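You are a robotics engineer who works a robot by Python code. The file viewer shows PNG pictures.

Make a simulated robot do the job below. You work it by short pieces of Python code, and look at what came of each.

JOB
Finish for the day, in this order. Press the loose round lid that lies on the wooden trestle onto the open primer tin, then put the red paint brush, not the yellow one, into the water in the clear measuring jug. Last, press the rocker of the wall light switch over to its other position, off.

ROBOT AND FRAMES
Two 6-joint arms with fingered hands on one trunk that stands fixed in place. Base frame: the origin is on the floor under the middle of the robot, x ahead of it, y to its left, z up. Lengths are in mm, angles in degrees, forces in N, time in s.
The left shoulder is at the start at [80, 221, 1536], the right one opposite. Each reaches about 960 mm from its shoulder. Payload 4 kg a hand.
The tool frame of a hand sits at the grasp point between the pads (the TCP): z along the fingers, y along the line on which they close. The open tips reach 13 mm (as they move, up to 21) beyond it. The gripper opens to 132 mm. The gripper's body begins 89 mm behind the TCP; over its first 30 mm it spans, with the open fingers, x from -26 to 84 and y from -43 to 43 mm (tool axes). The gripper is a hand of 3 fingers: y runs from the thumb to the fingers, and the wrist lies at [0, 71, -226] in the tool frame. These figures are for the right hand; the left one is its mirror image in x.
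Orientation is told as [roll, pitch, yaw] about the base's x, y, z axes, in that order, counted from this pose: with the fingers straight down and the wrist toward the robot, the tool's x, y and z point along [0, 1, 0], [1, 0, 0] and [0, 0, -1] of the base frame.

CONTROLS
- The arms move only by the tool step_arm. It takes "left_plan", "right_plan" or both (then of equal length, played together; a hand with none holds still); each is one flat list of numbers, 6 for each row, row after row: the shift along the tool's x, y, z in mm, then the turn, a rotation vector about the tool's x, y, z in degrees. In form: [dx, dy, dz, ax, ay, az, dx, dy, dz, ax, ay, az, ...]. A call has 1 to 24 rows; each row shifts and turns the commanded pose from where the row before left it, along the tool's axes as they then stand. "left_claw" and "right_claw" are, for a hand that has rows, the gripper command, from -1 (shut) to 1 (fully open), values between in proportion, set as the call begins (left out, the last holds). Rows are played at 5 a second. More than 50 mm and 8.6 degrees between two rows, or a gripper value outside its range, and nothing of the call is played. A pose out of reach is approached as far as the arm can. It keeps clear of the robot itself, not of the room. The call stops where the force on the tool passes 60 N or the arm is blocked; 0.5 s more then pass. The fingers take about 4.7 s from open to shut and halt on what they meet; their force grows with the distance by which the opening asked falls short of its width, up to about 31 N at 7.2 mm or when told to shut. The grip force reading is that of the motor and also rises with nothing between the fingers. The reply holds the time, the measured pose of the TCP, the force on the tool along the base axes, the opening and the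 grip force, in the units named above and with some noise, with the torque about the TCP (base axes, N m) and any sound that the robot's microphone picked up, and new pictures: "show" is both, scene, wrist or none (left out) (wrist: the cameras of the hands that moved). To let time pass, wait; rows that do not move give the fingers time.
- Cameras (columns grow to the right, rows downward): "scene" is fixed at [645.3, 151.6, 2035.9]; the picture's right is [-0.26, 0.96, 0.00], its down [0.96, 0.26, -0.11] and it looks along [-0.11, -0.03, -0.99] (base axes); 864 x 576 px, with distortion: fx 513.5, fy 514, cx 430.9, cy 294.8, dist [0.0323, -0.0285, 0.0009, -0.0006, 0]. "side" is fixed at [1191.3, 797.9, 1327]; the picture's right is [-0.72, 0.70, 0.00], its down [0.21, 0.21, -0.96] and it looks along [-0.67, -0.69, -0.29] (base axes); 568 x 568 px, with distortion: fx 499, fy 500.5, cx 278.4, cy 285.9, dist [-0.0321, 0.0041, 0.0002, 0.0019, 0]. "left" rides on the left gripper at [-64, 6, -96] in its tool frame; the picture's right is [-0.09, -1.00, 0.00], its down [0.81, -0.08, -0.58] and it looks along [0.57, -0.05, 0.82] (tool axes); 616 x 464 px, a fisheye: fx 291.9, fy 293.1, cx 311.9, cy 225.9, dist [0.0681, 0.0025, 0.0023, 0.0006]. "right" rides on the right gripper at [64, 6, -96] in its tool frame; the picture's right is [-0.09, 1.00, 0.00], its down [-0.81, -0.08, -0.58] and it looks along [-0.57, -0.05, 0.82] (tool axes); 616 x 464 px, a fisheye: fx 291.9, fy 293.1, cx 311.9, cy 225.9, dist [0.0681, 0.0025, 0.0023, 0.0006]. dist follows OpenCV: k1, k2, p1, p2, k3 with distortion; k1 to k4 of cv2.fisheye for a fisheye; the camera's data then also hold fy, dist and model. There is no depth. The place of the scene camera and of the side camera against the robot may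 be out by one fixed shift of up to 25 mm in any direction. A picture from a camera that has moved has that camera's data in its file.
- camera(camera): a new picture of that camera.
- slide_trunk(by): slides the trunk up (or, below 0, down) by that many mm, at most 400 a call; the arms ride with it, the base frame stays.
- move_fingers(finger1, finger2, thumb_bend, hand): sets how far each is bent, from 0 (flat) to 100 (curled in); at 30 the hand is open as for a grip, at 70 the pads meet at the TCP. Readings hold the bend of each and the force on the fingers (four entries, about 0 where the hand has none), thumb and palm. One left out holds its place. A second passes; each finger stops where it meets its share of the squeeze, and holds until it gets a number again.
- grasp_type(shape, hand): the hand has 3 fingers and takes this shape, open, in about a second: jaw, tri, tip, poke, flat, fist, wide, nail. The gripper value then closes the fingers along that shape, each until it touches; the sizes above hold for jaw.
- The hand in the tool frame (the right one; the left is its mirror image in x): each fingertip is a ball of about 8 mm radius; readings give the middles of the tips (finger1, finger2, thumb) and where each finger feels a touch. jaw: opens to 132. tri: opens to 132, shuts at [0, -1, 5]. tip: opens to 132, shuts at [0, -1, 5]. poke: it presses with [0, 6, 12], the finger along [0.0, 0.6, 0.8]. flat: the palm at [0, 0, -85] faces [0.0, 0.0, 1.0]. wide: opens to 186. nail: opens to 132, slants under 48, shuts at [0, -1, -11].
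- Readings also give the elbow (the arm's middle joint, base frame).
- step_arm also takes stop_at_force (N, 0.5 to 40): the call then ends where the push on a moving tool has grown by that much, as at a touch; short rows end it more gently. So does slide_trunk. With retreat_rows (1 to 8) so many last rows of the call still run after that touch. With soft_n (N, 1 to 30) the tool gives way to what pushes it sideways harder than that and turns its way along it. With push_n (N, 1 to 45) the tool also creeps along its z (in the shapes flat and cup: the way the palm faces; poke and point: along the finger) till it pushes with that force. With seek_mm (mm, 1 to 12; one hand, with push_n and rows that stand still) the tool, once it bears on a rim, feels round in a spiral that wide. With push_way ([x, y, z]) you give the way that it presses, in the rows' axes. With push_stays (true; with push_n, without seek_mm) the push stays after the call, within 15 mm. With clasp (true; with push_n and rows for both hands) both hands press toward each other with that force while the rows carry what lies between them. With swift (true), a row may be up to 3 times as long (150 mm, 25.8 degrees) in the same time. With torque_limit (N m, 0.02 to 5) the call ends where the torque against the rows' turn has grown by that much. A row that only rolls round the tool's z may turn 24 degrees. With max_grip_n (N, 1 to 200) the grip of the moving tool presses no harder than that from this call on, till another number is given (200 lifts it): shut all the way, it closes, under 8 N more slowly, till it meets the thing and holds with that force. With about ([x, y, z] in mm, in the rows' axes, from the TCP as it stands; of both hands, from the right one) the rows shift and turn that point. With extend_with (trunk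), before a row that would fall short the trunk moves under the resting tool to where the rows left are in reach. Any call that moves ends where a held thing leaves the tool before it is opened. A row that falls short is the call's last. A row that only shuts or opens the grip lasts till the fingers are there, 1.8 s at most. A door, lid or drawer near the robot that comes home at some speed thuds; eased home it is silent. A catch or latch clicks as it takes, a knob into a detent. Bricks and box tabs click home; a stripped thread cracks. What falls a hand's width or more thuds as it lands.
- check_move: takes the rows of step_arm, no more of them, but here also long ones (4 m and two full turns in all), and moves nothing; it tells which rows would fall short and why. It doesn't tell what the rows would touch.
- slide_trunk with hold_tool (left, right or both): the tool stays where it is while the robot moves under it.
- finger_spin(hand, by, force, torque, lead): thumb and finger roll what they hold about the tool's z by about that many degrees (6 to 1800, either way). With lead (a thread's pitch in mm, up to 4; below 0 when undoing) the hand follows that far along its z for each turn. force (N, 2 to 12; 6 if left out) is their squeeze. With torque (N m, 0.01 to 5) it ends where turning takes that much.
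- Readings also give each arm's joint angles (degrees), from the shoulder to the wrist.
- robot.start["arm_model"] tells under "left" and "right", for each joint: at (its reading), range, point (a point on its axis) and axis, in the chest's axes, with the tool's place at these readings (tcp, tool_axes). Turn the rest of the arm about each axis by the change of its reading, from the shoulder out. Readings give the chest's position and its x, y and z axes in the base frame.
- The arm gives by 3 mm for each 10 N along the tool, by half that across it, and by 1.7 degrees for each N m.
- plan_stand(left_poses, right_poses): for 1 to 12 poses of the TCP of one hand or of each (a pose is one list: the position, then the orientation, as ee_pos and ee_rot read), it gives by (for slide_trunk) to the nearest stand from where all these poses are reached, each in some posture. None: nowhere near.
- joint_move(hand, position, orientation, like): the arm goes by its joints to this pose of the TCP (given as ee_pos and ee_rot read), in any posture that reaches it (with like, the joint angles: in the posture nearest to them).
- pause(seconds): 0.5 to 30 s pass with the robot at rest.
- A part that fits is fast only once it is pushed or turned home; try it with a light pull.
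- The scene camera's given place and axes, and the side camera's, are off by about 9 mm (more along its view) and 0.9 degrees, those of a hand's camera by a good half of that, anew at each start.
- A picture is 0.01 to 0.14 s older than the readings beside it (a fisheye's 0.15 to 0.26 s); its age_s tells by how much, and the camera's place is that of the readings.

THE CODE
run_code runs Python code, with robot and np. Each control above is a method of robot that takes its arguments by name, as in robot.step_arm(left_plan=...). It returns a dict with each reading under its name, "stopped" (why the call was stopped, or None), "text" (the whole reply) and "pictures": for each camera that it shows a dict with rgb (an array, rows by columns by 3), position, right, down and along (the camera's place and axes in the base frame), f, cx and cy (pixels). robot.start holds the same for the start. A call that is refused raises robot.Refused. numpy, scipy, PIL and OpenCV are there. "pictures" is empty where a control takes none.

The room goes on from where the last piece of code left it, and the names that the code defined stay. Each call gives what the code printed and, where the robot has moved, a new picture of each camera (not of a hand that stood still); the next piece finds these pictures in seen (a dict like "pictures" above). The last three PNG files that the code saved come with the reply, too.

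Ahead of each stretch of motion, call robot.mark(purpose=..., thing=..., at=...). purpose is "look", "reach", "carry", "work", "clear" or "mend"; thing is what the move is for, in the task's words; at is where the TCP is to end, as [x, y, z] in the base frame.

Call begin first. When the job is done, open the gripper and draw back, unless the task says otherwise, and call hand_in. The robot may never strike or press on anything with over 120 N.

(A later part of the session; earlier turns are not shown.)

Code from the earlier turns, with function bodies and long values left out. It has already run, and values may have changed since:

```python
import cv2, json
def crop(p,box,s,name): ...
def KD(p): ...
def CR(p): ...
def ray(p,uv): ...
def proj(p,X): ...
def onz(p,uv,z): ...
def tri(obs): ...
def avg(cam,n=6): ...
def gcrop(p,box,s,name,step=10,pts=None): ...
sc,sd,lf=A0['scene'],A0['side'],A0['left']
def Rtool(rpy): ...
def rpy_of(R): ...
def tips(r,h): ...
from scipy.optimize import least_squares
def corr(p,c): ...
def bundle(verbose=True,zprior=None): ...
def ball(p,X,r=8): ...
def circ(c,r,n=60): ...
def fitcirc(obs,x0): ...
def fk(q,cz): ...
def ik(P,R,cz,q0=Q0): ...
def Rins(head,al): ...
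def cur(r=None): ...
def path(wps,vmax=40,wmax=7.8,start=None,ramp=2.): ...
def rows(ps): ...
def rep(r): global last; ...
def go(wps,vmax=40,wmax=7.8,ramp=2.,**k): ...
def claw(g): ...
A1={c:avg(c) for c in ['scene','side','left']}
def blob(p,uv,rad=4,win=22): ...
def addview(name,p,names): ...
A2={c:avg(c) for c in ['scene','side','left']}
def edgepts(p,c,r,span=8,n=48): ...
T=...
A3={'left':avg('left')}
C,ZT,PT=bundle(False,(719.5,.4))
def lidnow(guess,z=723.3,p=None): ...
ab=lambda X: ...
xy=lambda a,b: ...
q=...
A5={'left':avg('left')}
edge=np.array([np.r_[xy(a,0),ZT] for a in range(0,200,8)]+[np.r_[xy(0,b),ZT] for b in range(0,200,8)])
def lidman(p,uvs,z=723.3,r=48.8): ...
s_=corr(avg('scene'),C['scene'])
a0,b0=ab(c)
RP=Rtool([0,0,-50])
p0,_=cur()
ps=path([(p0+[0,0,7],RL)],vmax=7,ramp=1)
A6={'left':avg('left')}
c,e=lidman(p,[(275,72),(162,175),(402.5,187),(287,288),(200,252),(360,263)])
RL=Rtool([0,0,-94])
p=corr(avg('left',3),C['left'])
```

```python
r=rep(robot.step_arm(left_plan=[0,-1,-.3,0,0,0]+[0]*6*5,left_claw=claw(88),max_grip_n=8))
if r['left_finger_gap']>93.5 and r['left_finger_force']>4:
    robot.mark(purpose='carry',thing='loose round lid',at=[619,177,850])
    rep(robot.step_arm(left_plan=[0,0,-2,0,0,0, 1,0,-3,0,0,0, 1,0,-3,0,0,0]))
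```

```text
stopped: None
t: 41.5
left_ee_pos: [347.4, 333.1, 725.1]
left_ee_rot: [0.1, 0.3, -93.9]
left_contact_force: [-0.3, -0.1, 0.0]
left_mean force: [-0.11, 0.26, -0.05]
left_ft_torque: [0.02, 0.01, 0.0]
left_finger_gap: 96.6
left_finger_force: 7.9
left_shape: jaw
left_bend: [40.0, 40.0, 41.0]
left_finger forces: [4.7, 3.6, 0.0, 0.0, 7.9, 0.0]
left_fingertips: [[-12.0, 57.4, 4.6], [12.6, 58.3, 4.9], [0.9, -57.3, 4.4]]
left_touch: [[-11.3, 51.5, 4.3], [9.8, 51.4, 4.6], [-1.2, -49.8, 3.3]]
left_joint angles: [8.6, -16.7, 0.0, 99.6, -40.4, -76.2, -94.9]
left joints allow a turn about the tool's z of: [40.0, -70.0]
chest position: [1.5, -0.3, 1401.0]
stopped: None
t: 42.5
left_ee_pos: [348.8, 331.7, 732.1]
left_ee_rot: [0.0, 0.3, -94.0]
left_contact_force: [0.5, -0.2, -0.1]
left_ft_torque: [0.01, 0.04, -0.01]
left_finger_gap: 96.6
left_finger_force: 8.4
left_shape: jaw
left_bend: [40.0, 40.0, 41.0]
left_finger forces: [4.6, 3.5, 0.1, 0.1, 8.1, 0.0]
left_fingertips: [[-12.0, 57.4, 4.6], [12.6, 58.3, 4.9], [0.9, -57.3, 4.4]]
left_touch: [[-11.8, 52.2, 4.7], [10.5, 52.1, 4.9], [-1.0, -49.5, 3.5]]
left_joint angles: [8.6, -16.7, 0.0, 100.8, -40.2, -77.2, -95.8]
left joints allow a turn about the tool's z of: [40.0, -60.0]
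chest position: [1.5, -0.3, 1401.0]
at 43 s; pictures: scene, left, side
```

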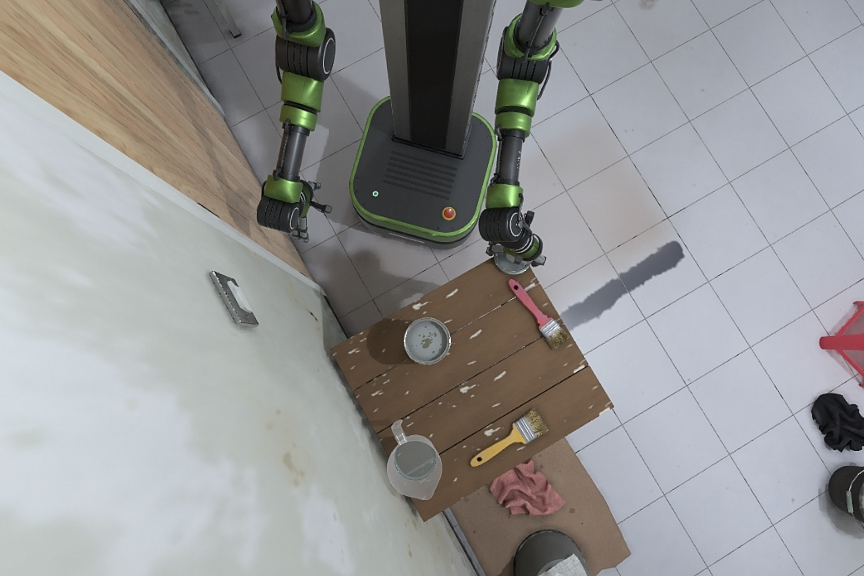

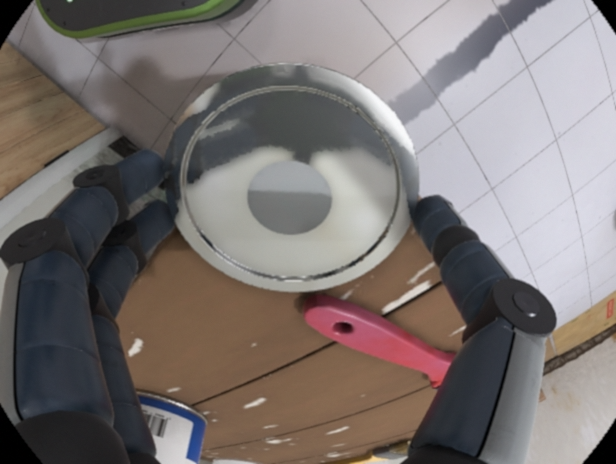

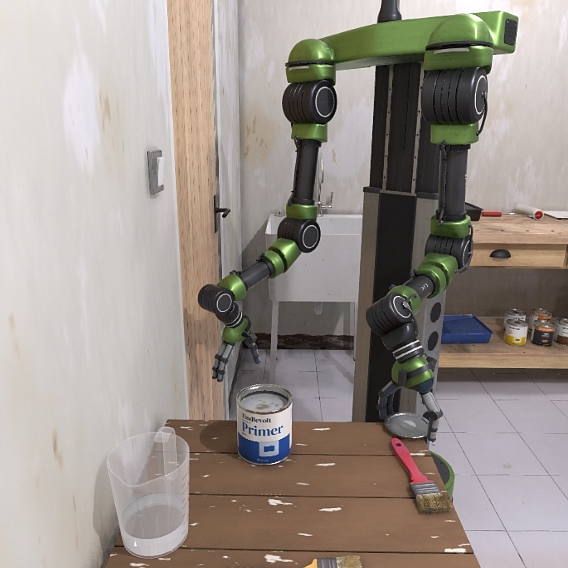

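```python
go([([385,305,785],RL),([478,215,872],RL)],vmax=26,ramp=3)
A7={c:avg(c) for c in ['scene','side','left']}
c7=corr(A7['left'],C['left'])
tp=np.array([PT[n] for n in PT if n[:2]!='sw'])
gcrop(c7,(150,250,370,400),6,'a.png',10,np.r_[proj(c7,circ(T[:3],T[3])),proj(c7,tp)])
```

```text
rows 12
stopped: None
t: 45.4
left_ee_pos: [476.7, 214.9, 873.8]
left_ee_rot: [0.3, 0.0, -93.9]
left_contact_force: [0.6, 0.0, -0.1]
left_ft_torque: [0.02, 0.0, -0.03]
left_finger_gap: 96.6
left_finger_force: 8.3
left_shape: jaw
left_bend: [40.0, 40.0, 41.0]
left_finger forces: [4.6, 3.6, 0.1, 0.0, 8.1, 0.0]
left_fingertips: [[-12.0, 57.4, 4.6], [12.6, 58.3, 4.9], [0.9, -57.3, 4.4]]
left_touch: [[-10.5, 52.3, 5.5], [9.9, 52.0, 5.2], [-0.9, -49.9, 4.1]]
left_joint angles: [-10.9, 3.3, 0.0, 105.0, -42.0, -108.0, -96.5]
left joints allow a turn about the tool's z of: [80.0, -10.0]
chest position: [4.0, -0.3, 1401.4]
at 45 s; pictures: scene, left, side, a.png
```

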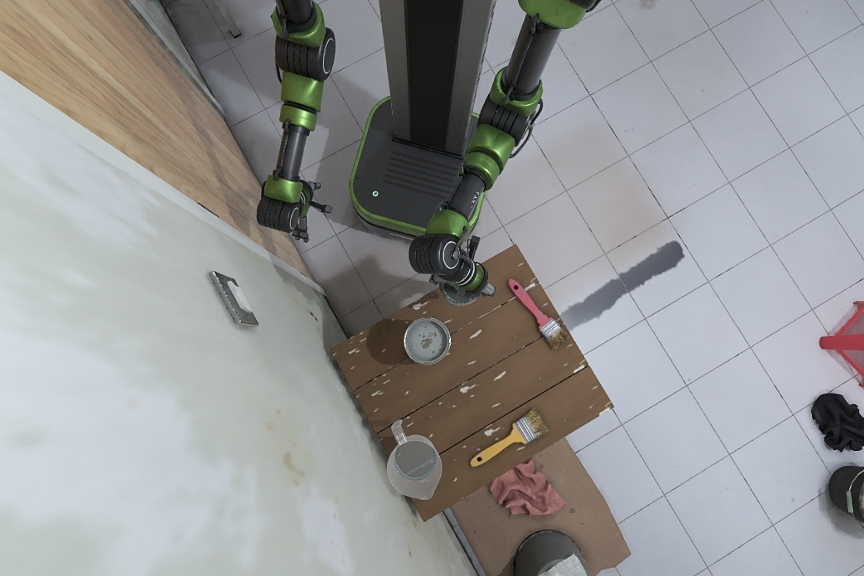

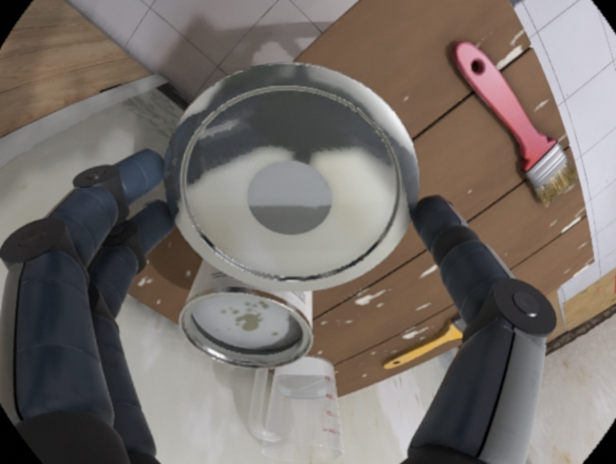

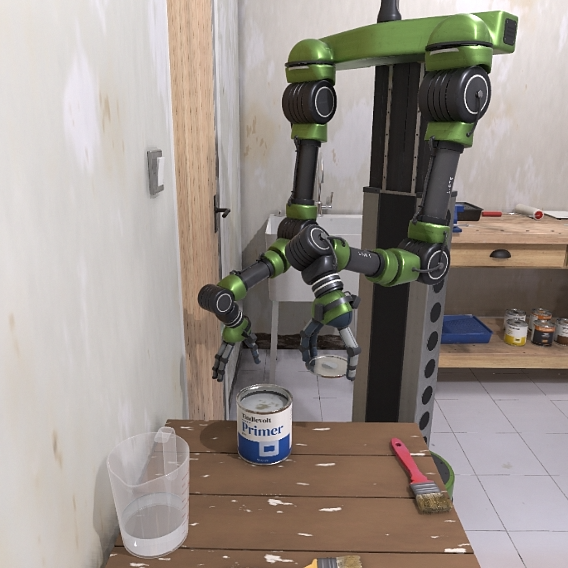

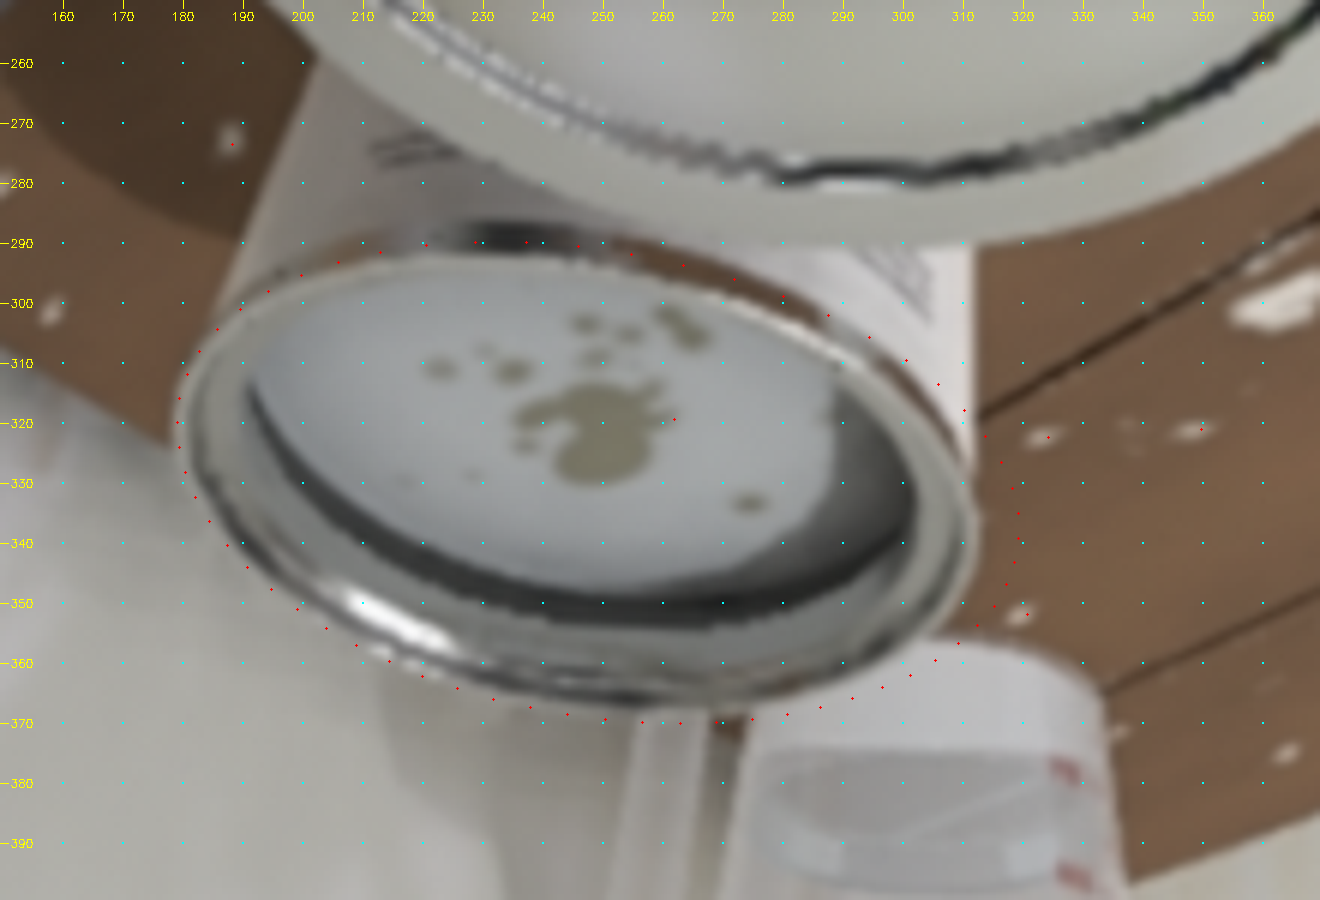

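```python
addview('l7',A7['left'],['d21','d14','d15','d16','d20','b17','b5','b7','b11','b12'])
addview('l5',A5['left'],['d14','d15','d16','b8','b17'])
C,ZT,PT=bundle(False,(719.4,.4))
cs,cd=corr(sc,C['scene']),corr(sd,C['side'])
c1,c2,c3,c5,c7=[corr(a['left'],C['left']) for a in (A1,A2,A3,A5,A7)]
def torus_hull(p,x,rt):
    pts=np.vstack([circ([x[0],x[1],x[2]+rt*np.sin(a)],x[3]+rt*np.cos(a),180) for a in np.linspace(0,2*np.pi,16,endpoint=False)])
    return cv2.convexHull(proj(p,pts).astype(np.float32))
def fittorus(obs,x0,rt=1.8,fixz=None):
    def res(x):
        r=[]
        for p,uvs in obs:
            h=torus_hull(p,x,rt); r+=[cv2.pointPolygonTest(h,(float(u),float(v)),True)*(2 if p['model']=='radial' else 1) for u,v in uvs]
        if fixz: r.append(10*(x[2]-fixz))
        return np.array(r)
    s=least_squares(res,x0,jac=lambda x:np.array([(res(x+e*.2)-res(x-e*.2))/.4 for e in np.eye(4)]).T); return s.x,s.fun
o_s=(cs,[(403.3,340.5),(450.7,340.5),(427,316.6),(427,364.3)]);o_d=(cd,[(236.2,399),(292.3,398),(264.5,383.3),(264,413.7)])
o_1=(c1,[(18.5,168),(23,143),(35,130),(57,124),(80,128),(100,141),(22,190),(33,212)])
o_7=(c7,[(178.3,319),(235,286.3),(313,339),(260,367.8),(200,292),(280,296),(300,359),(200,350.5),(230,364)])
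print(fittorus([o_s,o_d],T)); print(fittorus([o_1,o_7],T))
TT,f=fittorus([o_s,o_d,o_1,o_7],T);print(TT,f)
for o in (o_s,o_d,o_1,o_7): print(fittorus([o],TT,fixz=TT[2])[0])
e7=[(293,63),(164.3,179),(418.7,186),(297,291)]
p0,R_=cur()
x,s=fitcirc([(c7,e7)],np.r_[p0-[0,0,2],49]);
cc,e=lidman(c7,e7,z=p0[2]-2.0);print('lid in tool',R_.T@(cc-p0),e, R_.T@(c7['position']-p0))
s7=corr(A7['side'],C['side'])
gcrop(s7,(225,330,375,420),9,'a.png',10,np.r_[proj(s7,circ(cc,49.2)),torus_hull(s7,TT,1.8)[::4,0]])
gcrop(c7,(140,40,450,310),4,'b.png',20,proj(c7,circ(cc,48.8)))
```

```text
d21 [-0.3 -0.7]; d14 [-1.2  0.2]; d15 [-1.1 -0.1]; d16 [-1.3  0.1]; d20 [-1.2  0.2]; b17 [-1.4  0.8]; b5 None; b7 [-0.6  0.5]; b11 [-0.7  1.3]; b12 [-0.5  1.6]; d14 [-0.8  0.7]; d15 [-1.1  0.4]; d16 [-0.7  0.7]; b8 [-0.9  1. ]; b17 [-1.   1.3]; z 719.3855058043094 0.35354930608171414 {'scene': [20.41, 16.76, 14.51, -0.46, -0.94, 0.11], 'side': [6.73, 13.22, -0.11, -0.26, 0.14, 0.37], 'left': [6.31, 3.09, 8.81, 0.05, -0.24, -0.1], 'right': [-0.0, 0.0, 0.0, 0.0, -0.0, 0.0]}
(array([617.5, 176. , 833.5,  52.5]), array([-0.1, -0.3, -0.3, -0.2,  0.7,  0.8, -0.7, -0.7]))
(array([618.6, 174.1, 832.1,  53.6]), array([-0.6, -0.3,  0.8,  1.3, -0.7, -0.8, -1.7, -1.8,  1.1, -0.5,  1.1,
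        0.5,  0.6, -1.4, -0.6,  0.7,  0.4]))
[617.2 175.  833.   52.8] [ 0.9 -0.9  0.4 -0.5  1.4  0.5 -0.5 -0.7 -0.5 -0.   1.3  1.7 -0.4 -0.8
 -1.8 -2.1  0.  -1.   1.3  0.4 -0.3 -1.5 -0.4  0.3  0.2]
[617.5 176.1 833.   52.8]
[617.1 175.5 833.   52.3]
[621.4 175.7 833.   56.1]
[616.3 175.  833.   52.7]
lid in tool [-3.3 -0.6  2. ] [-1.3 -1.7 -1.6 -1.9] [-57.2  -3.4 -88.9]
at 45 s; pictures: a.png, b.png
```

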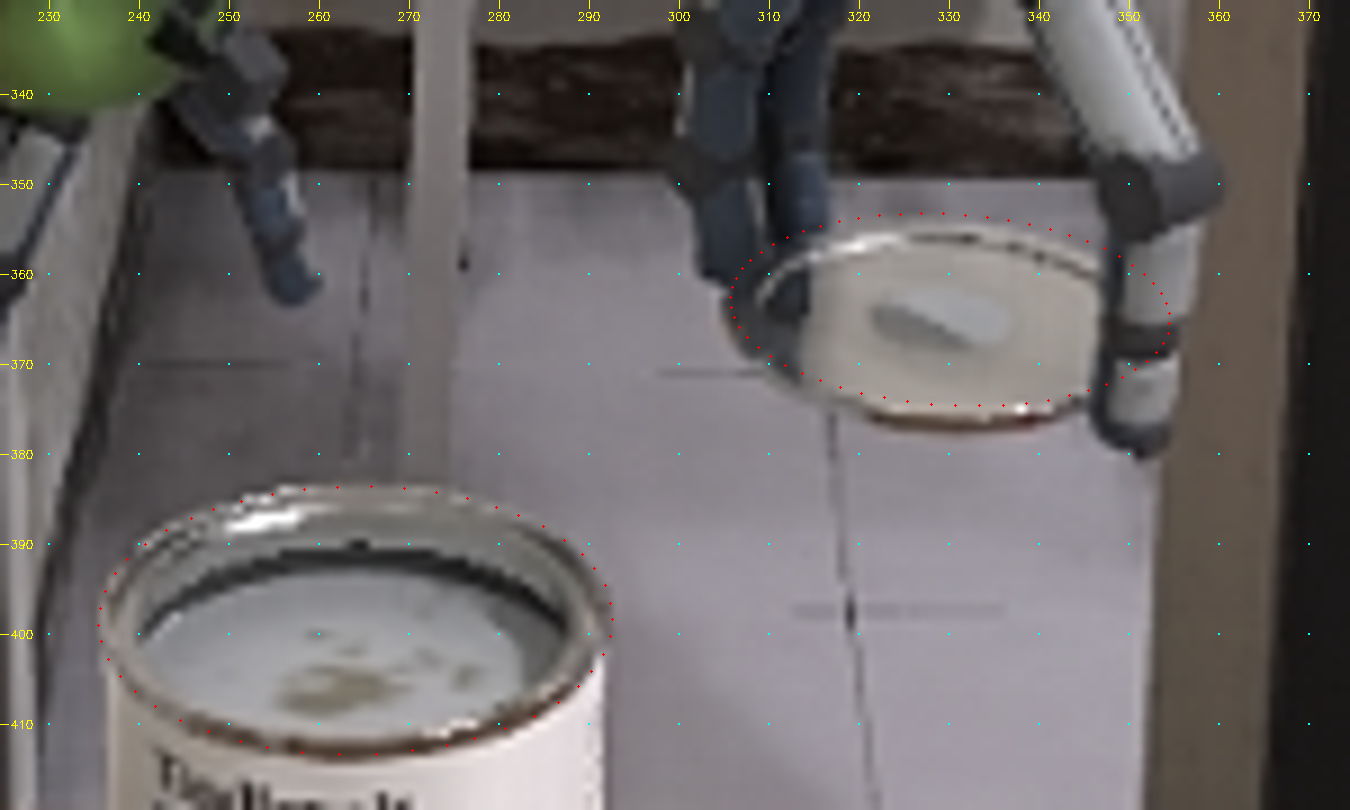

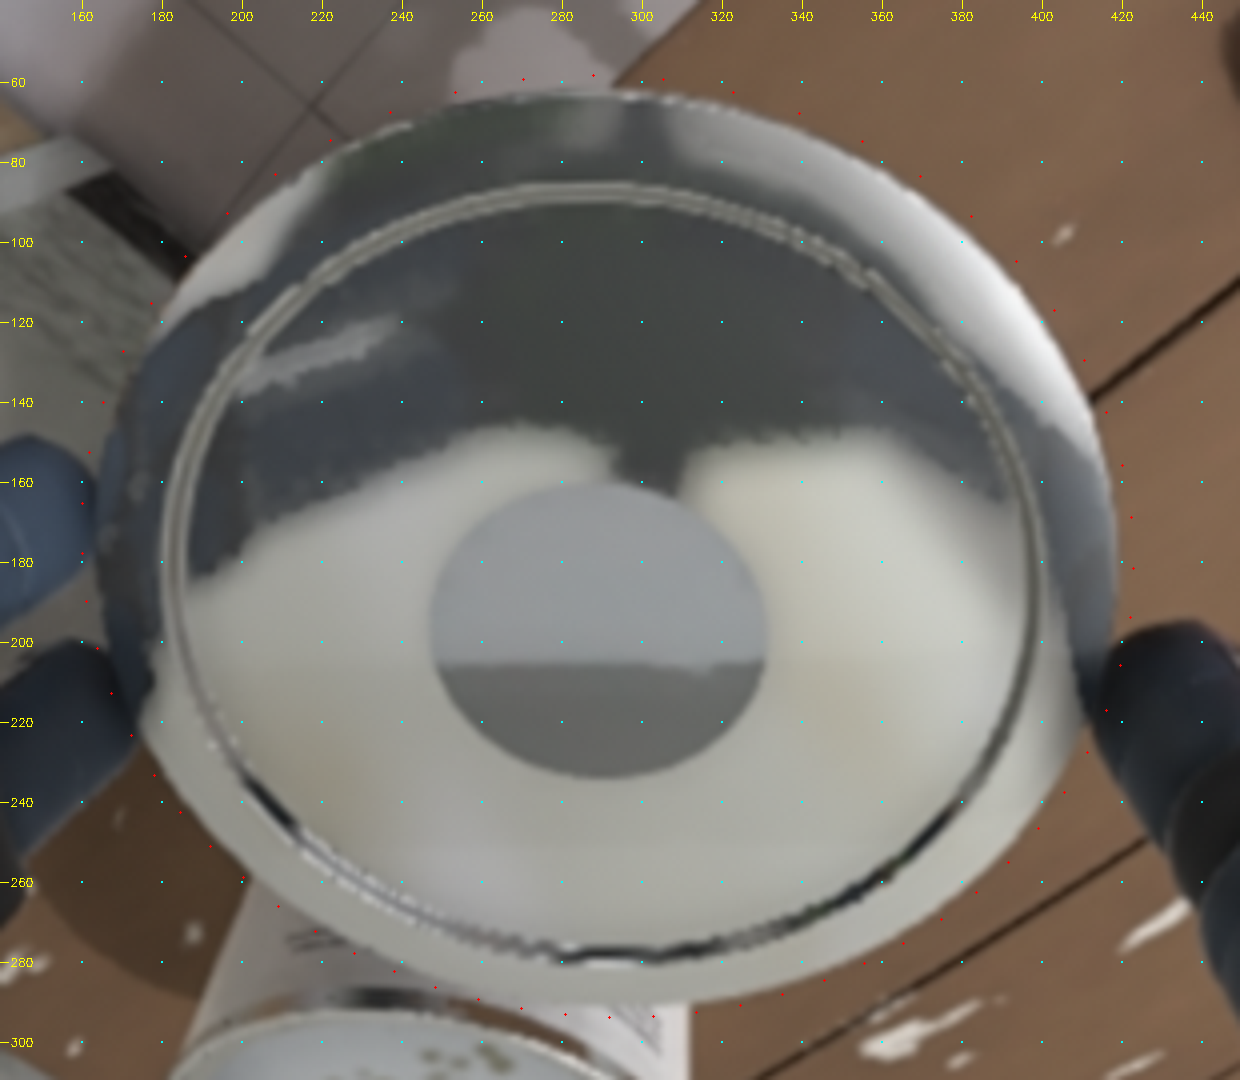

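```python
robot.mark(purpose='carry',thing='loose round lid',at=[618,175.5,848])
go([([595,180,869],RL),([617.8,175.5,854],RL)],vmax=24,ramp=3)
A8={c:avg(c) for c in ['scene','side','left']}
p0,R_=cur(); cc=p0+R_@[-1,0,4.5]
s8,d8,c8=corr(A8['scene'],C['scene']),corr(A8['side'],C['side']),corr(A8['left'],C['left'])
gcrop(d8,(220,350,310,430),12,'a.png',10,np.r_[proj(d8,circ(np.r_[TT[:2],cc[2]],49.4)),torus_hull(d8,TT,1.8)[::4,0]])
gcrop(s8,(385,300,470,380),12,'b.png',10,np.r_[proj(s8,circ(np.r_[TT[:2],cc[2]],49.4)),torus_hull(s8,TT,1.8)[::4,0]])
gcrop(c8,(140,20,450,310),4,'c.png',20,torus_hull(c8,TT,1.8)[::3,0])
```

```text
rows 10
stopped: None
t: 48.0
left_ee_pos: [617.4, 176.3, 854.1]
left_ee_rot: [0.0, -0.1, -94.4]
left_contact_force: [0.0, 0.2, -1.2]
left_ft_torque: [-0.01, 0.01, 0.0]
left_finger_gap: 96.6
left_finger_force: 8.0
left_shape: jaw
left_bend: [40.0, 40.0, 41.0]
left_finger forces: [4.6, 3.6, 0.0, 0.1, 8.1, 0.1]
left_fingertips: [[-12.0, 57.4, 4.6], [12.6, 58.3, 4.9], [0.9, -57.3, 4.4]]
left_touch: [[-11.0, 52.3, 5.0], [10.3, 51.9, 5.3], [-0.2, -50.1, 4.1]]
left_joint angles: [-12.3, 25.8, 0.0, 70.9, -40.2, -99.9, -88.1]
left joints allow a turn about the tool's z of: [80.0, -30.0]
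chest position: [3.9, -0.0, 1401.3]
at 48 s; pictures: scene, left, side, a.png, b.png, c.png
```

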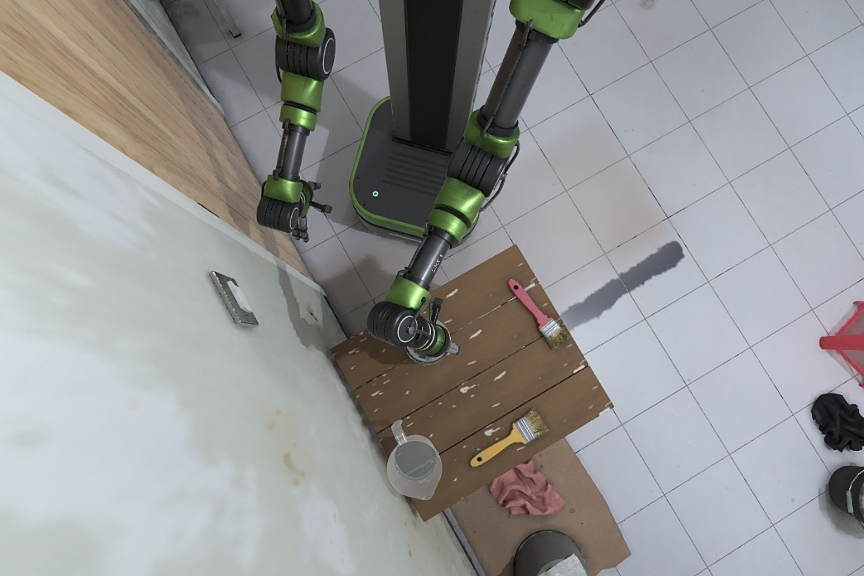

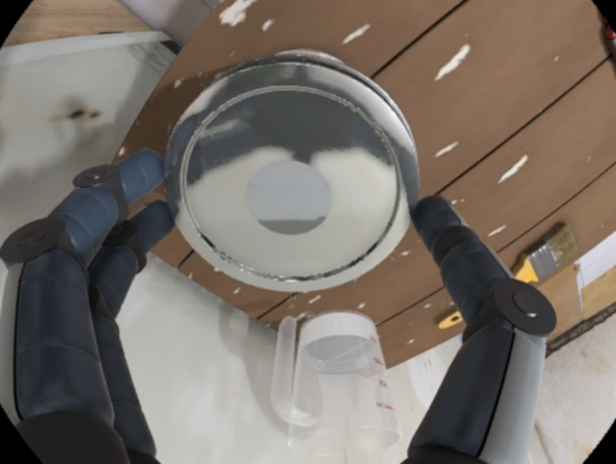

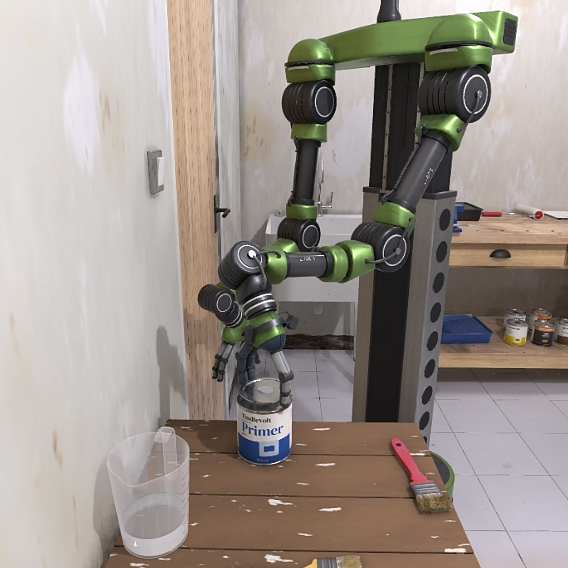

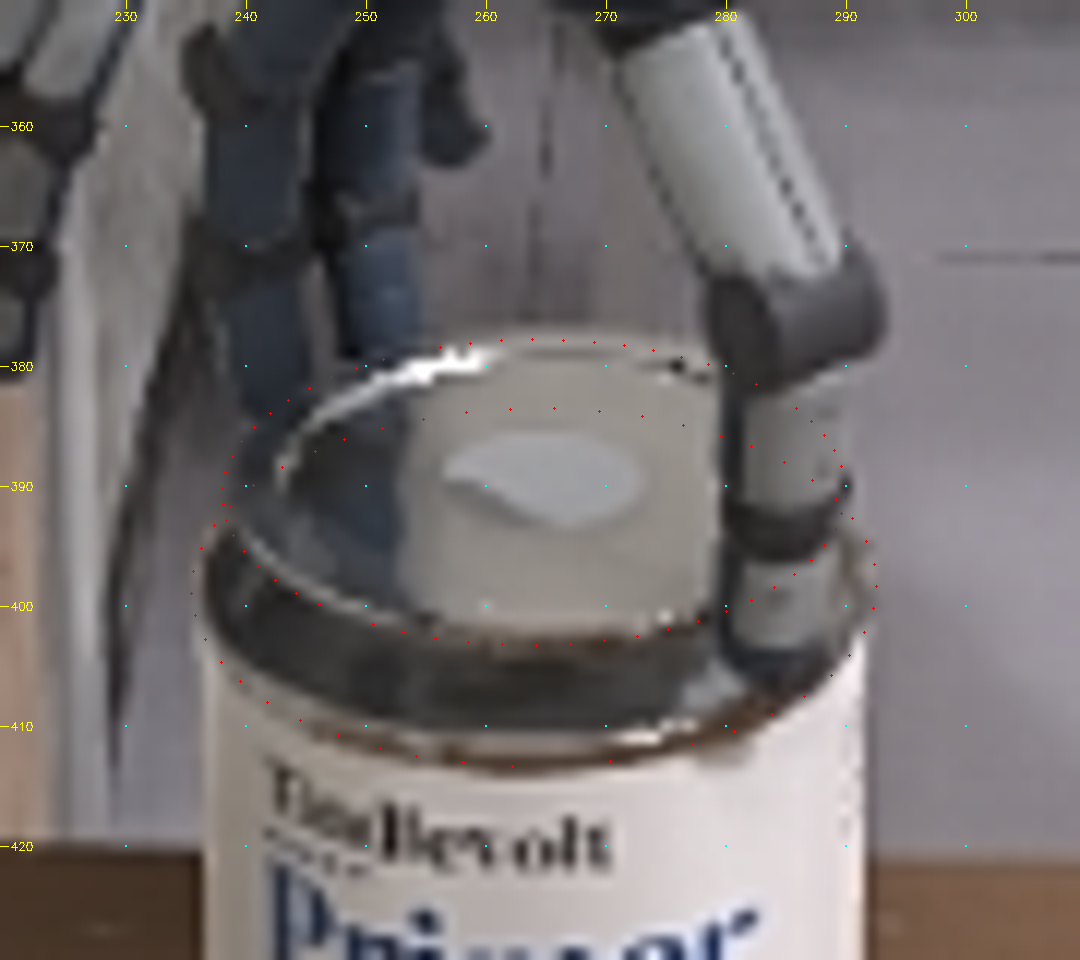

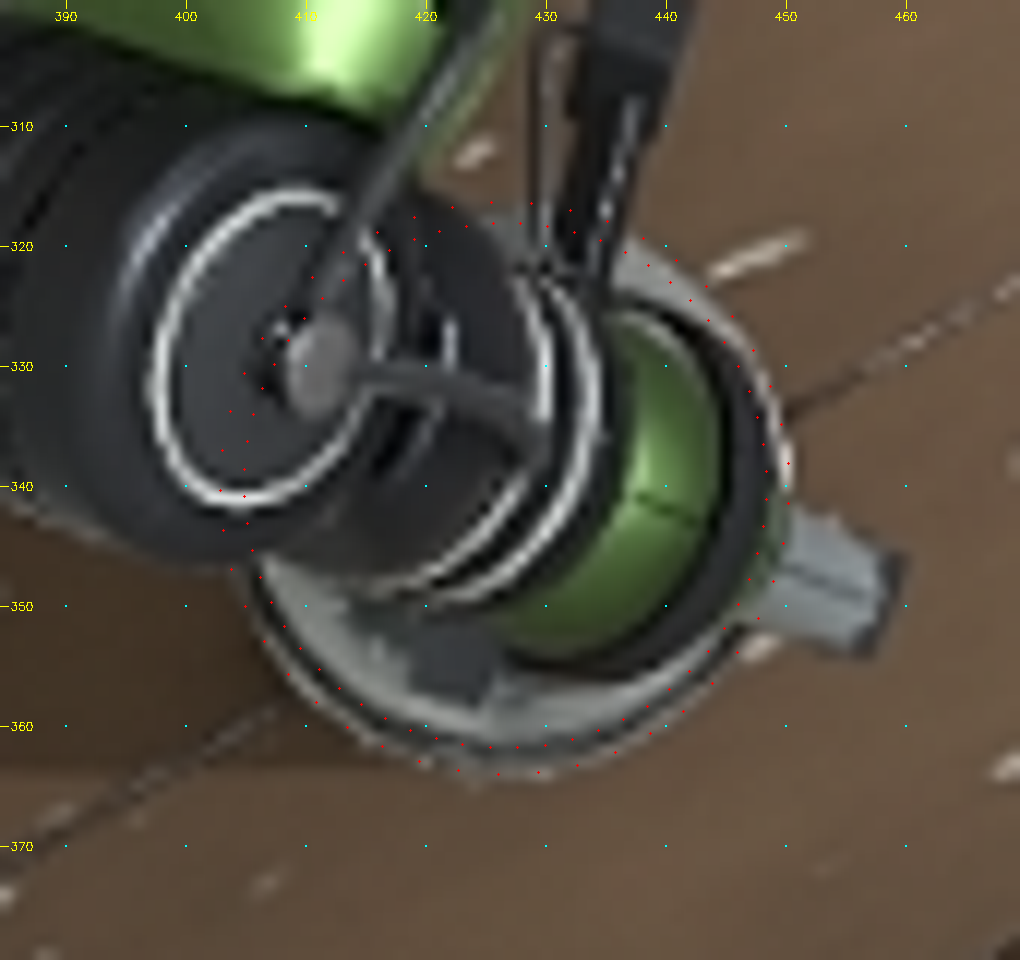

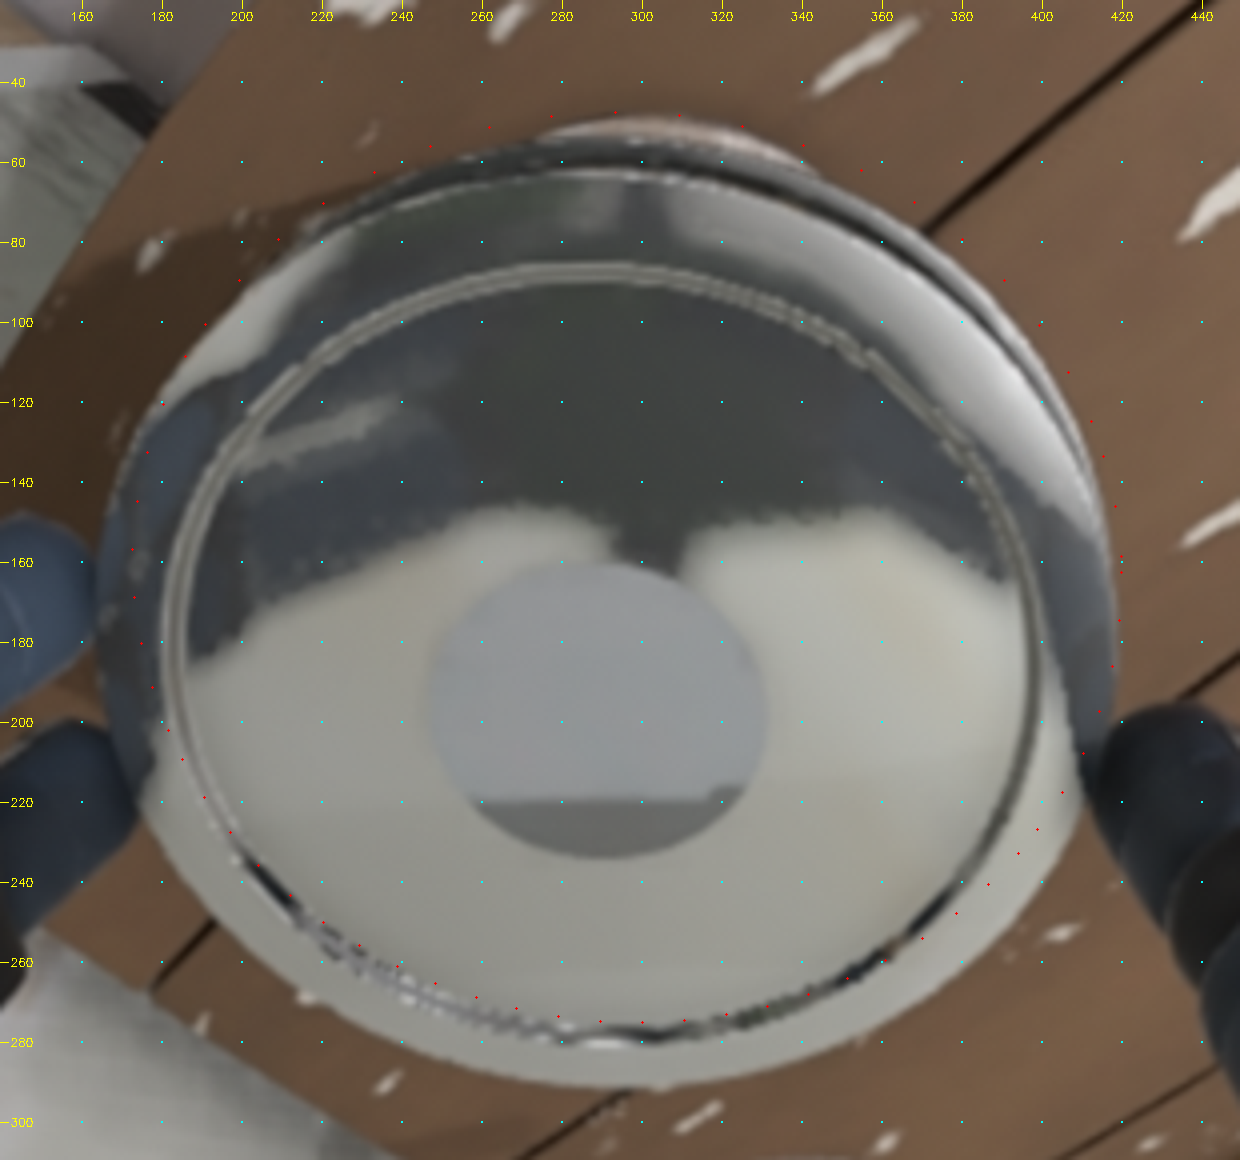

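```python
def rel(ds,**k):
    R_=cur()[1]; o=[]
    for d in ds: o+=[float(a) for a in R_.T@np.array(d,float)]+[0,0,0]
    return rep(robot.step_arm(left_plan=o,**k))
rel([[1.8,-.6,-2]]+[[0,0,-1.5]]*8,stop_at_force=2.5)
A9={c:avg(c) for c in ['scene','side','left']}
p0,R_=cur(); cc=p0+R_@[-1,0,4.5]
s8,d8,c8=corr(A9['scene'],C['scene']),corr(A9['side'],C['side']),corr(A9['left'],C['left'])
gcrop(d8,(220,360,310,430),12,'a.png',10,np.r_[proj(d8,circ(np.r_[TT[:2],cc[2]],49.4)),proj(d8,circ(np.r_[TT[:2],cc[2]-1.5],16))])
gcrop(s8,(385,300,470,380),10,'b.png',10,np.r_[proj(s8,circ(np.r_[TT[:2],cc[2]],49.4)),torus_hull(s8,TT,1.8)[::4,0]])
gcrop(c8,(140,20,450,310),3,'c.png',20,torus_hull(c8,np.r_[cc[:2],TT[2:]],1.8)[::3,0])
```

```text
stopped: stopped in row 9 (left hand): the force on the tool changed by as much as was asked; the commanded pose now lies on the row's line, as far along as the tool got
t: 50.5
left_ee_pos: [619.9, 174.8, 845.8]
left_ee_rot: [0.1, -0.1, -94.4]
left_contact_force: [0.2, 1.1, 1.1]
left_ft_torque: [0.06, 0.01, -0.01]
left_finger_gap: 96.5
left_finger_force: 7.7
left_shape: jaw
left_bend: [40.0, 40.0, 41.0]
left_finger forces: [4.7, 3.5, 0.0, 0.1, 9.0, 0.1]
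left_fingertips: [[-12.0, 57.4, 4.6], [12.2, 56.8, 5.3], [0.9, -57.3, 4.4]]
left_touch: [[-11.9, 51.8, 5.0], [9.8, 50.8, 4.6], [-0.9, -50.8, 3.7]]
left_joint angles: [-12.4, 26.3, 0.0, 68.3, -40.0, -98.4, -86.7]
left joints allow a turn about the tool's z of: [80.0, -30.0]
chest position: [4.0, 0.1, 1401.3]
stopped in row 9 (left hand): the force on the tool changed by as much as was asked; the commanded pose now lies on the row's line, as far along as the tool got
at 50 s; pictures: scene, left, side, a.png, b.png, c.png
```

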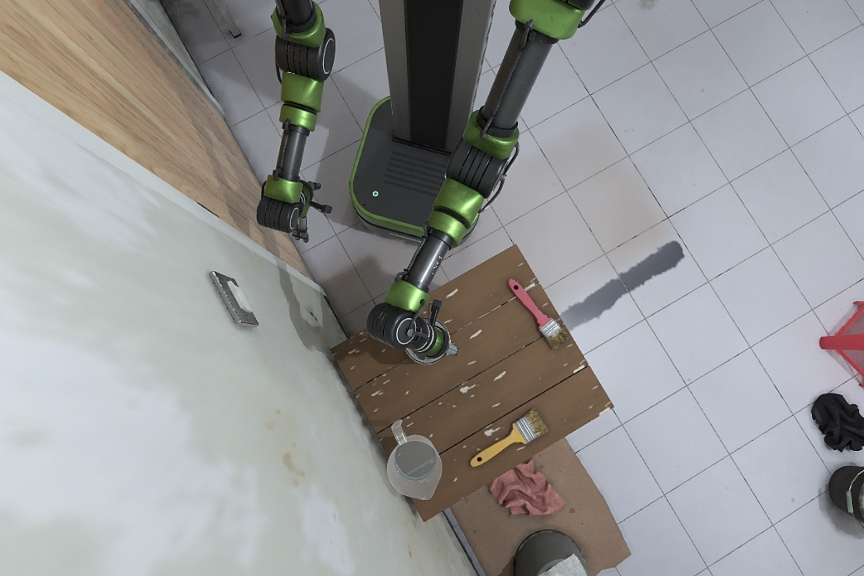

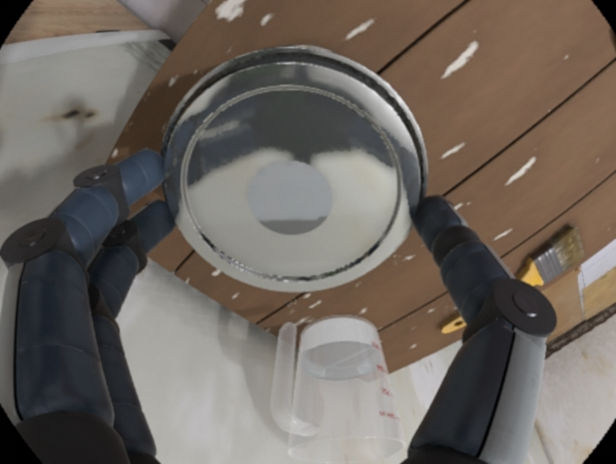

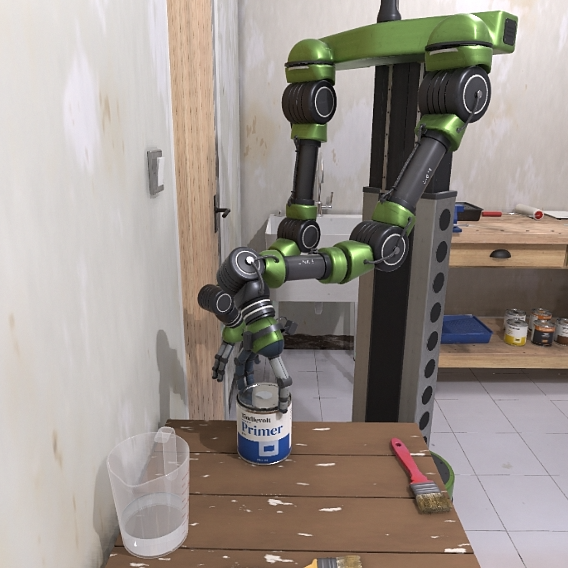

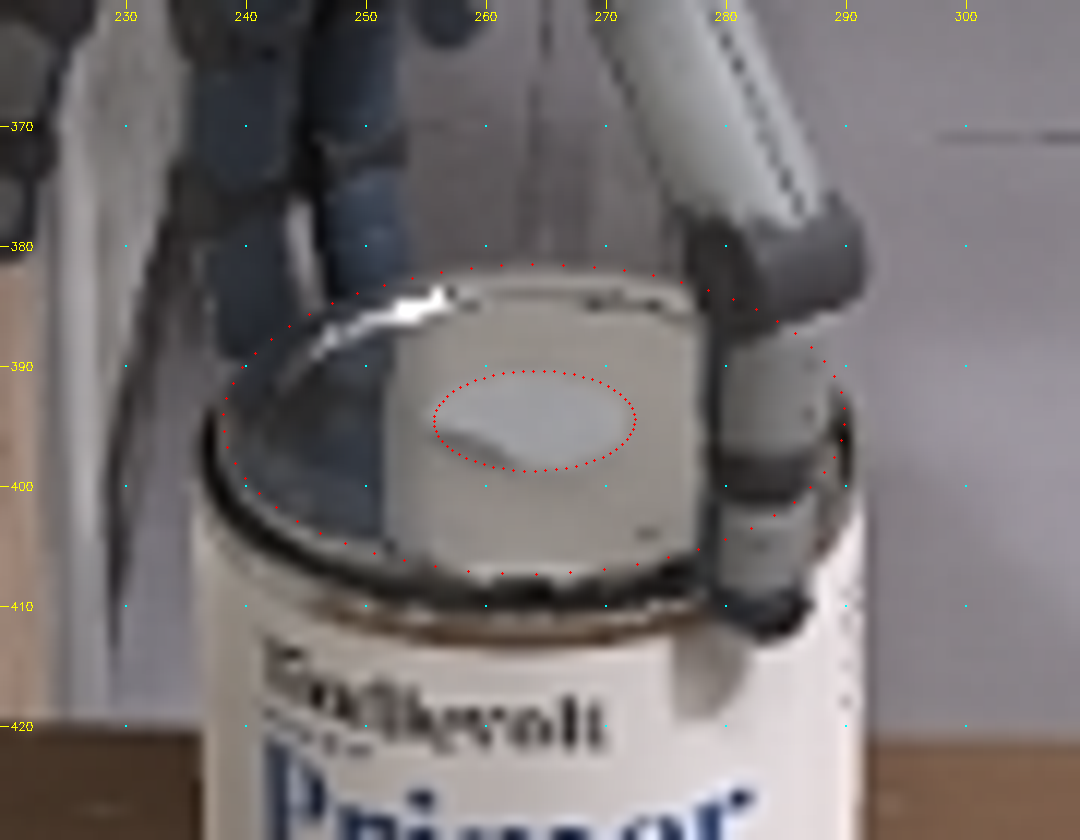

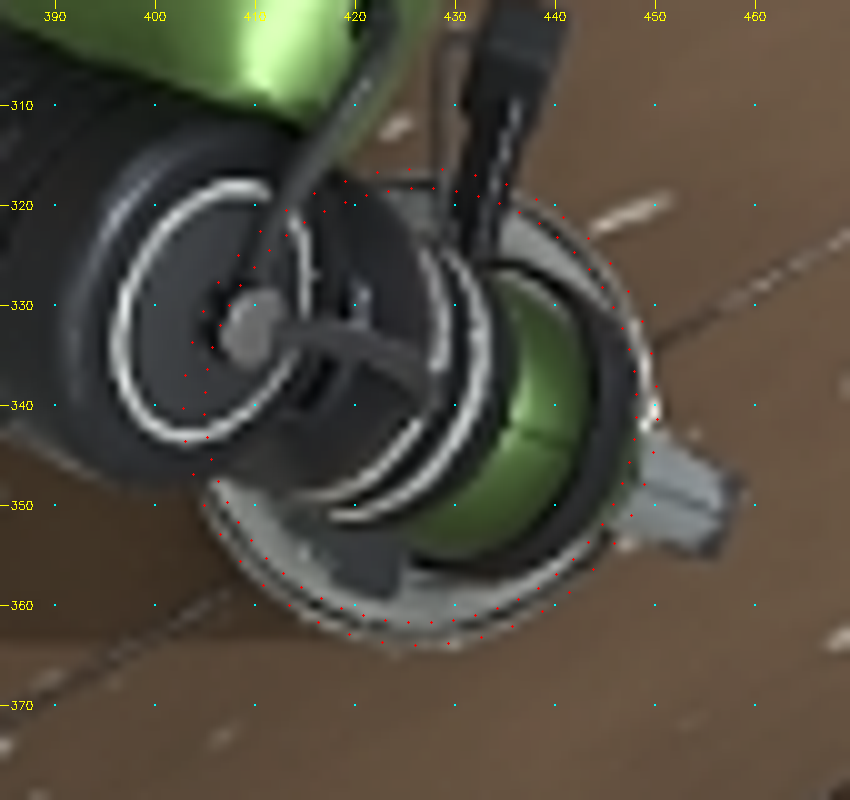

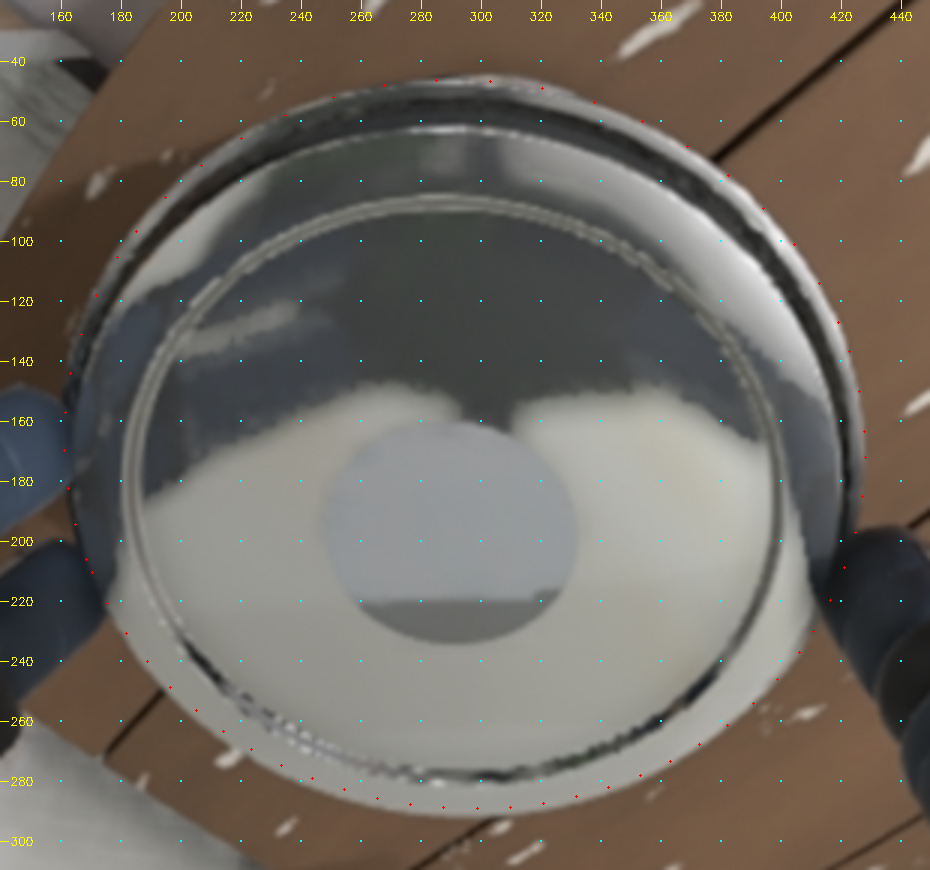

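```python
rep(robot.step_arm(left_plan=[0]*6*3,left_claw=claw(105)))
def look3(tag=None,zl=None):
    A={c:avg(c,4) for c in ['scene','side','left']}
    s8,d8,c8=corr(A['scene'],C['scene']),corr(A['side'],C['side']),corr(A['left'],C['left'])
    gcrop(d8,(220,360,310,430),12,'a.png',10,proj(d8,circ(np.r_[TT[:2],zl or 835],16)))
    gcrop(c8,(120,20,470,330),3,'c.png',20)
    return s8,d8,c8
s10,d10,c10=look3()
```

```text
stopped: None
t: 51.9
left_ee_pos: [619.8, 174.5, 845.6]
left_ee_rot: [0.1, -0.1, -94.4]
left_contact_force: [1.0, 0.0, -0.7]
left_mean force: [0.12, 0.12, 0.26]
left_ft_torque: [-0.03, 0.02, 0.01]
left_finger_gap: 103.3
left_finger_force: 0.2
left_shape: jaw
left_bend: [38.0, 38.0, 39.0]
left_finger forces: [0.0, 0.0, 0.0, 0.0, 0.0, 0.0]
left_fingertips: [[-12.2, 61.1, 4.2], [11.9, 60.3, 4.6], [0.1, -60.7, 4.0]]
left_joint angles: [-12.4, 26.3, 0.0, 68.3, -40.0, -98.4, -86.7]
left joints allow a turn about the tool's z of: [80.0, -30.0]
chest position: [3.9, -0.1, 1401.3]
at 52 s; pictures: scene, left, side, a.png, c.png
```

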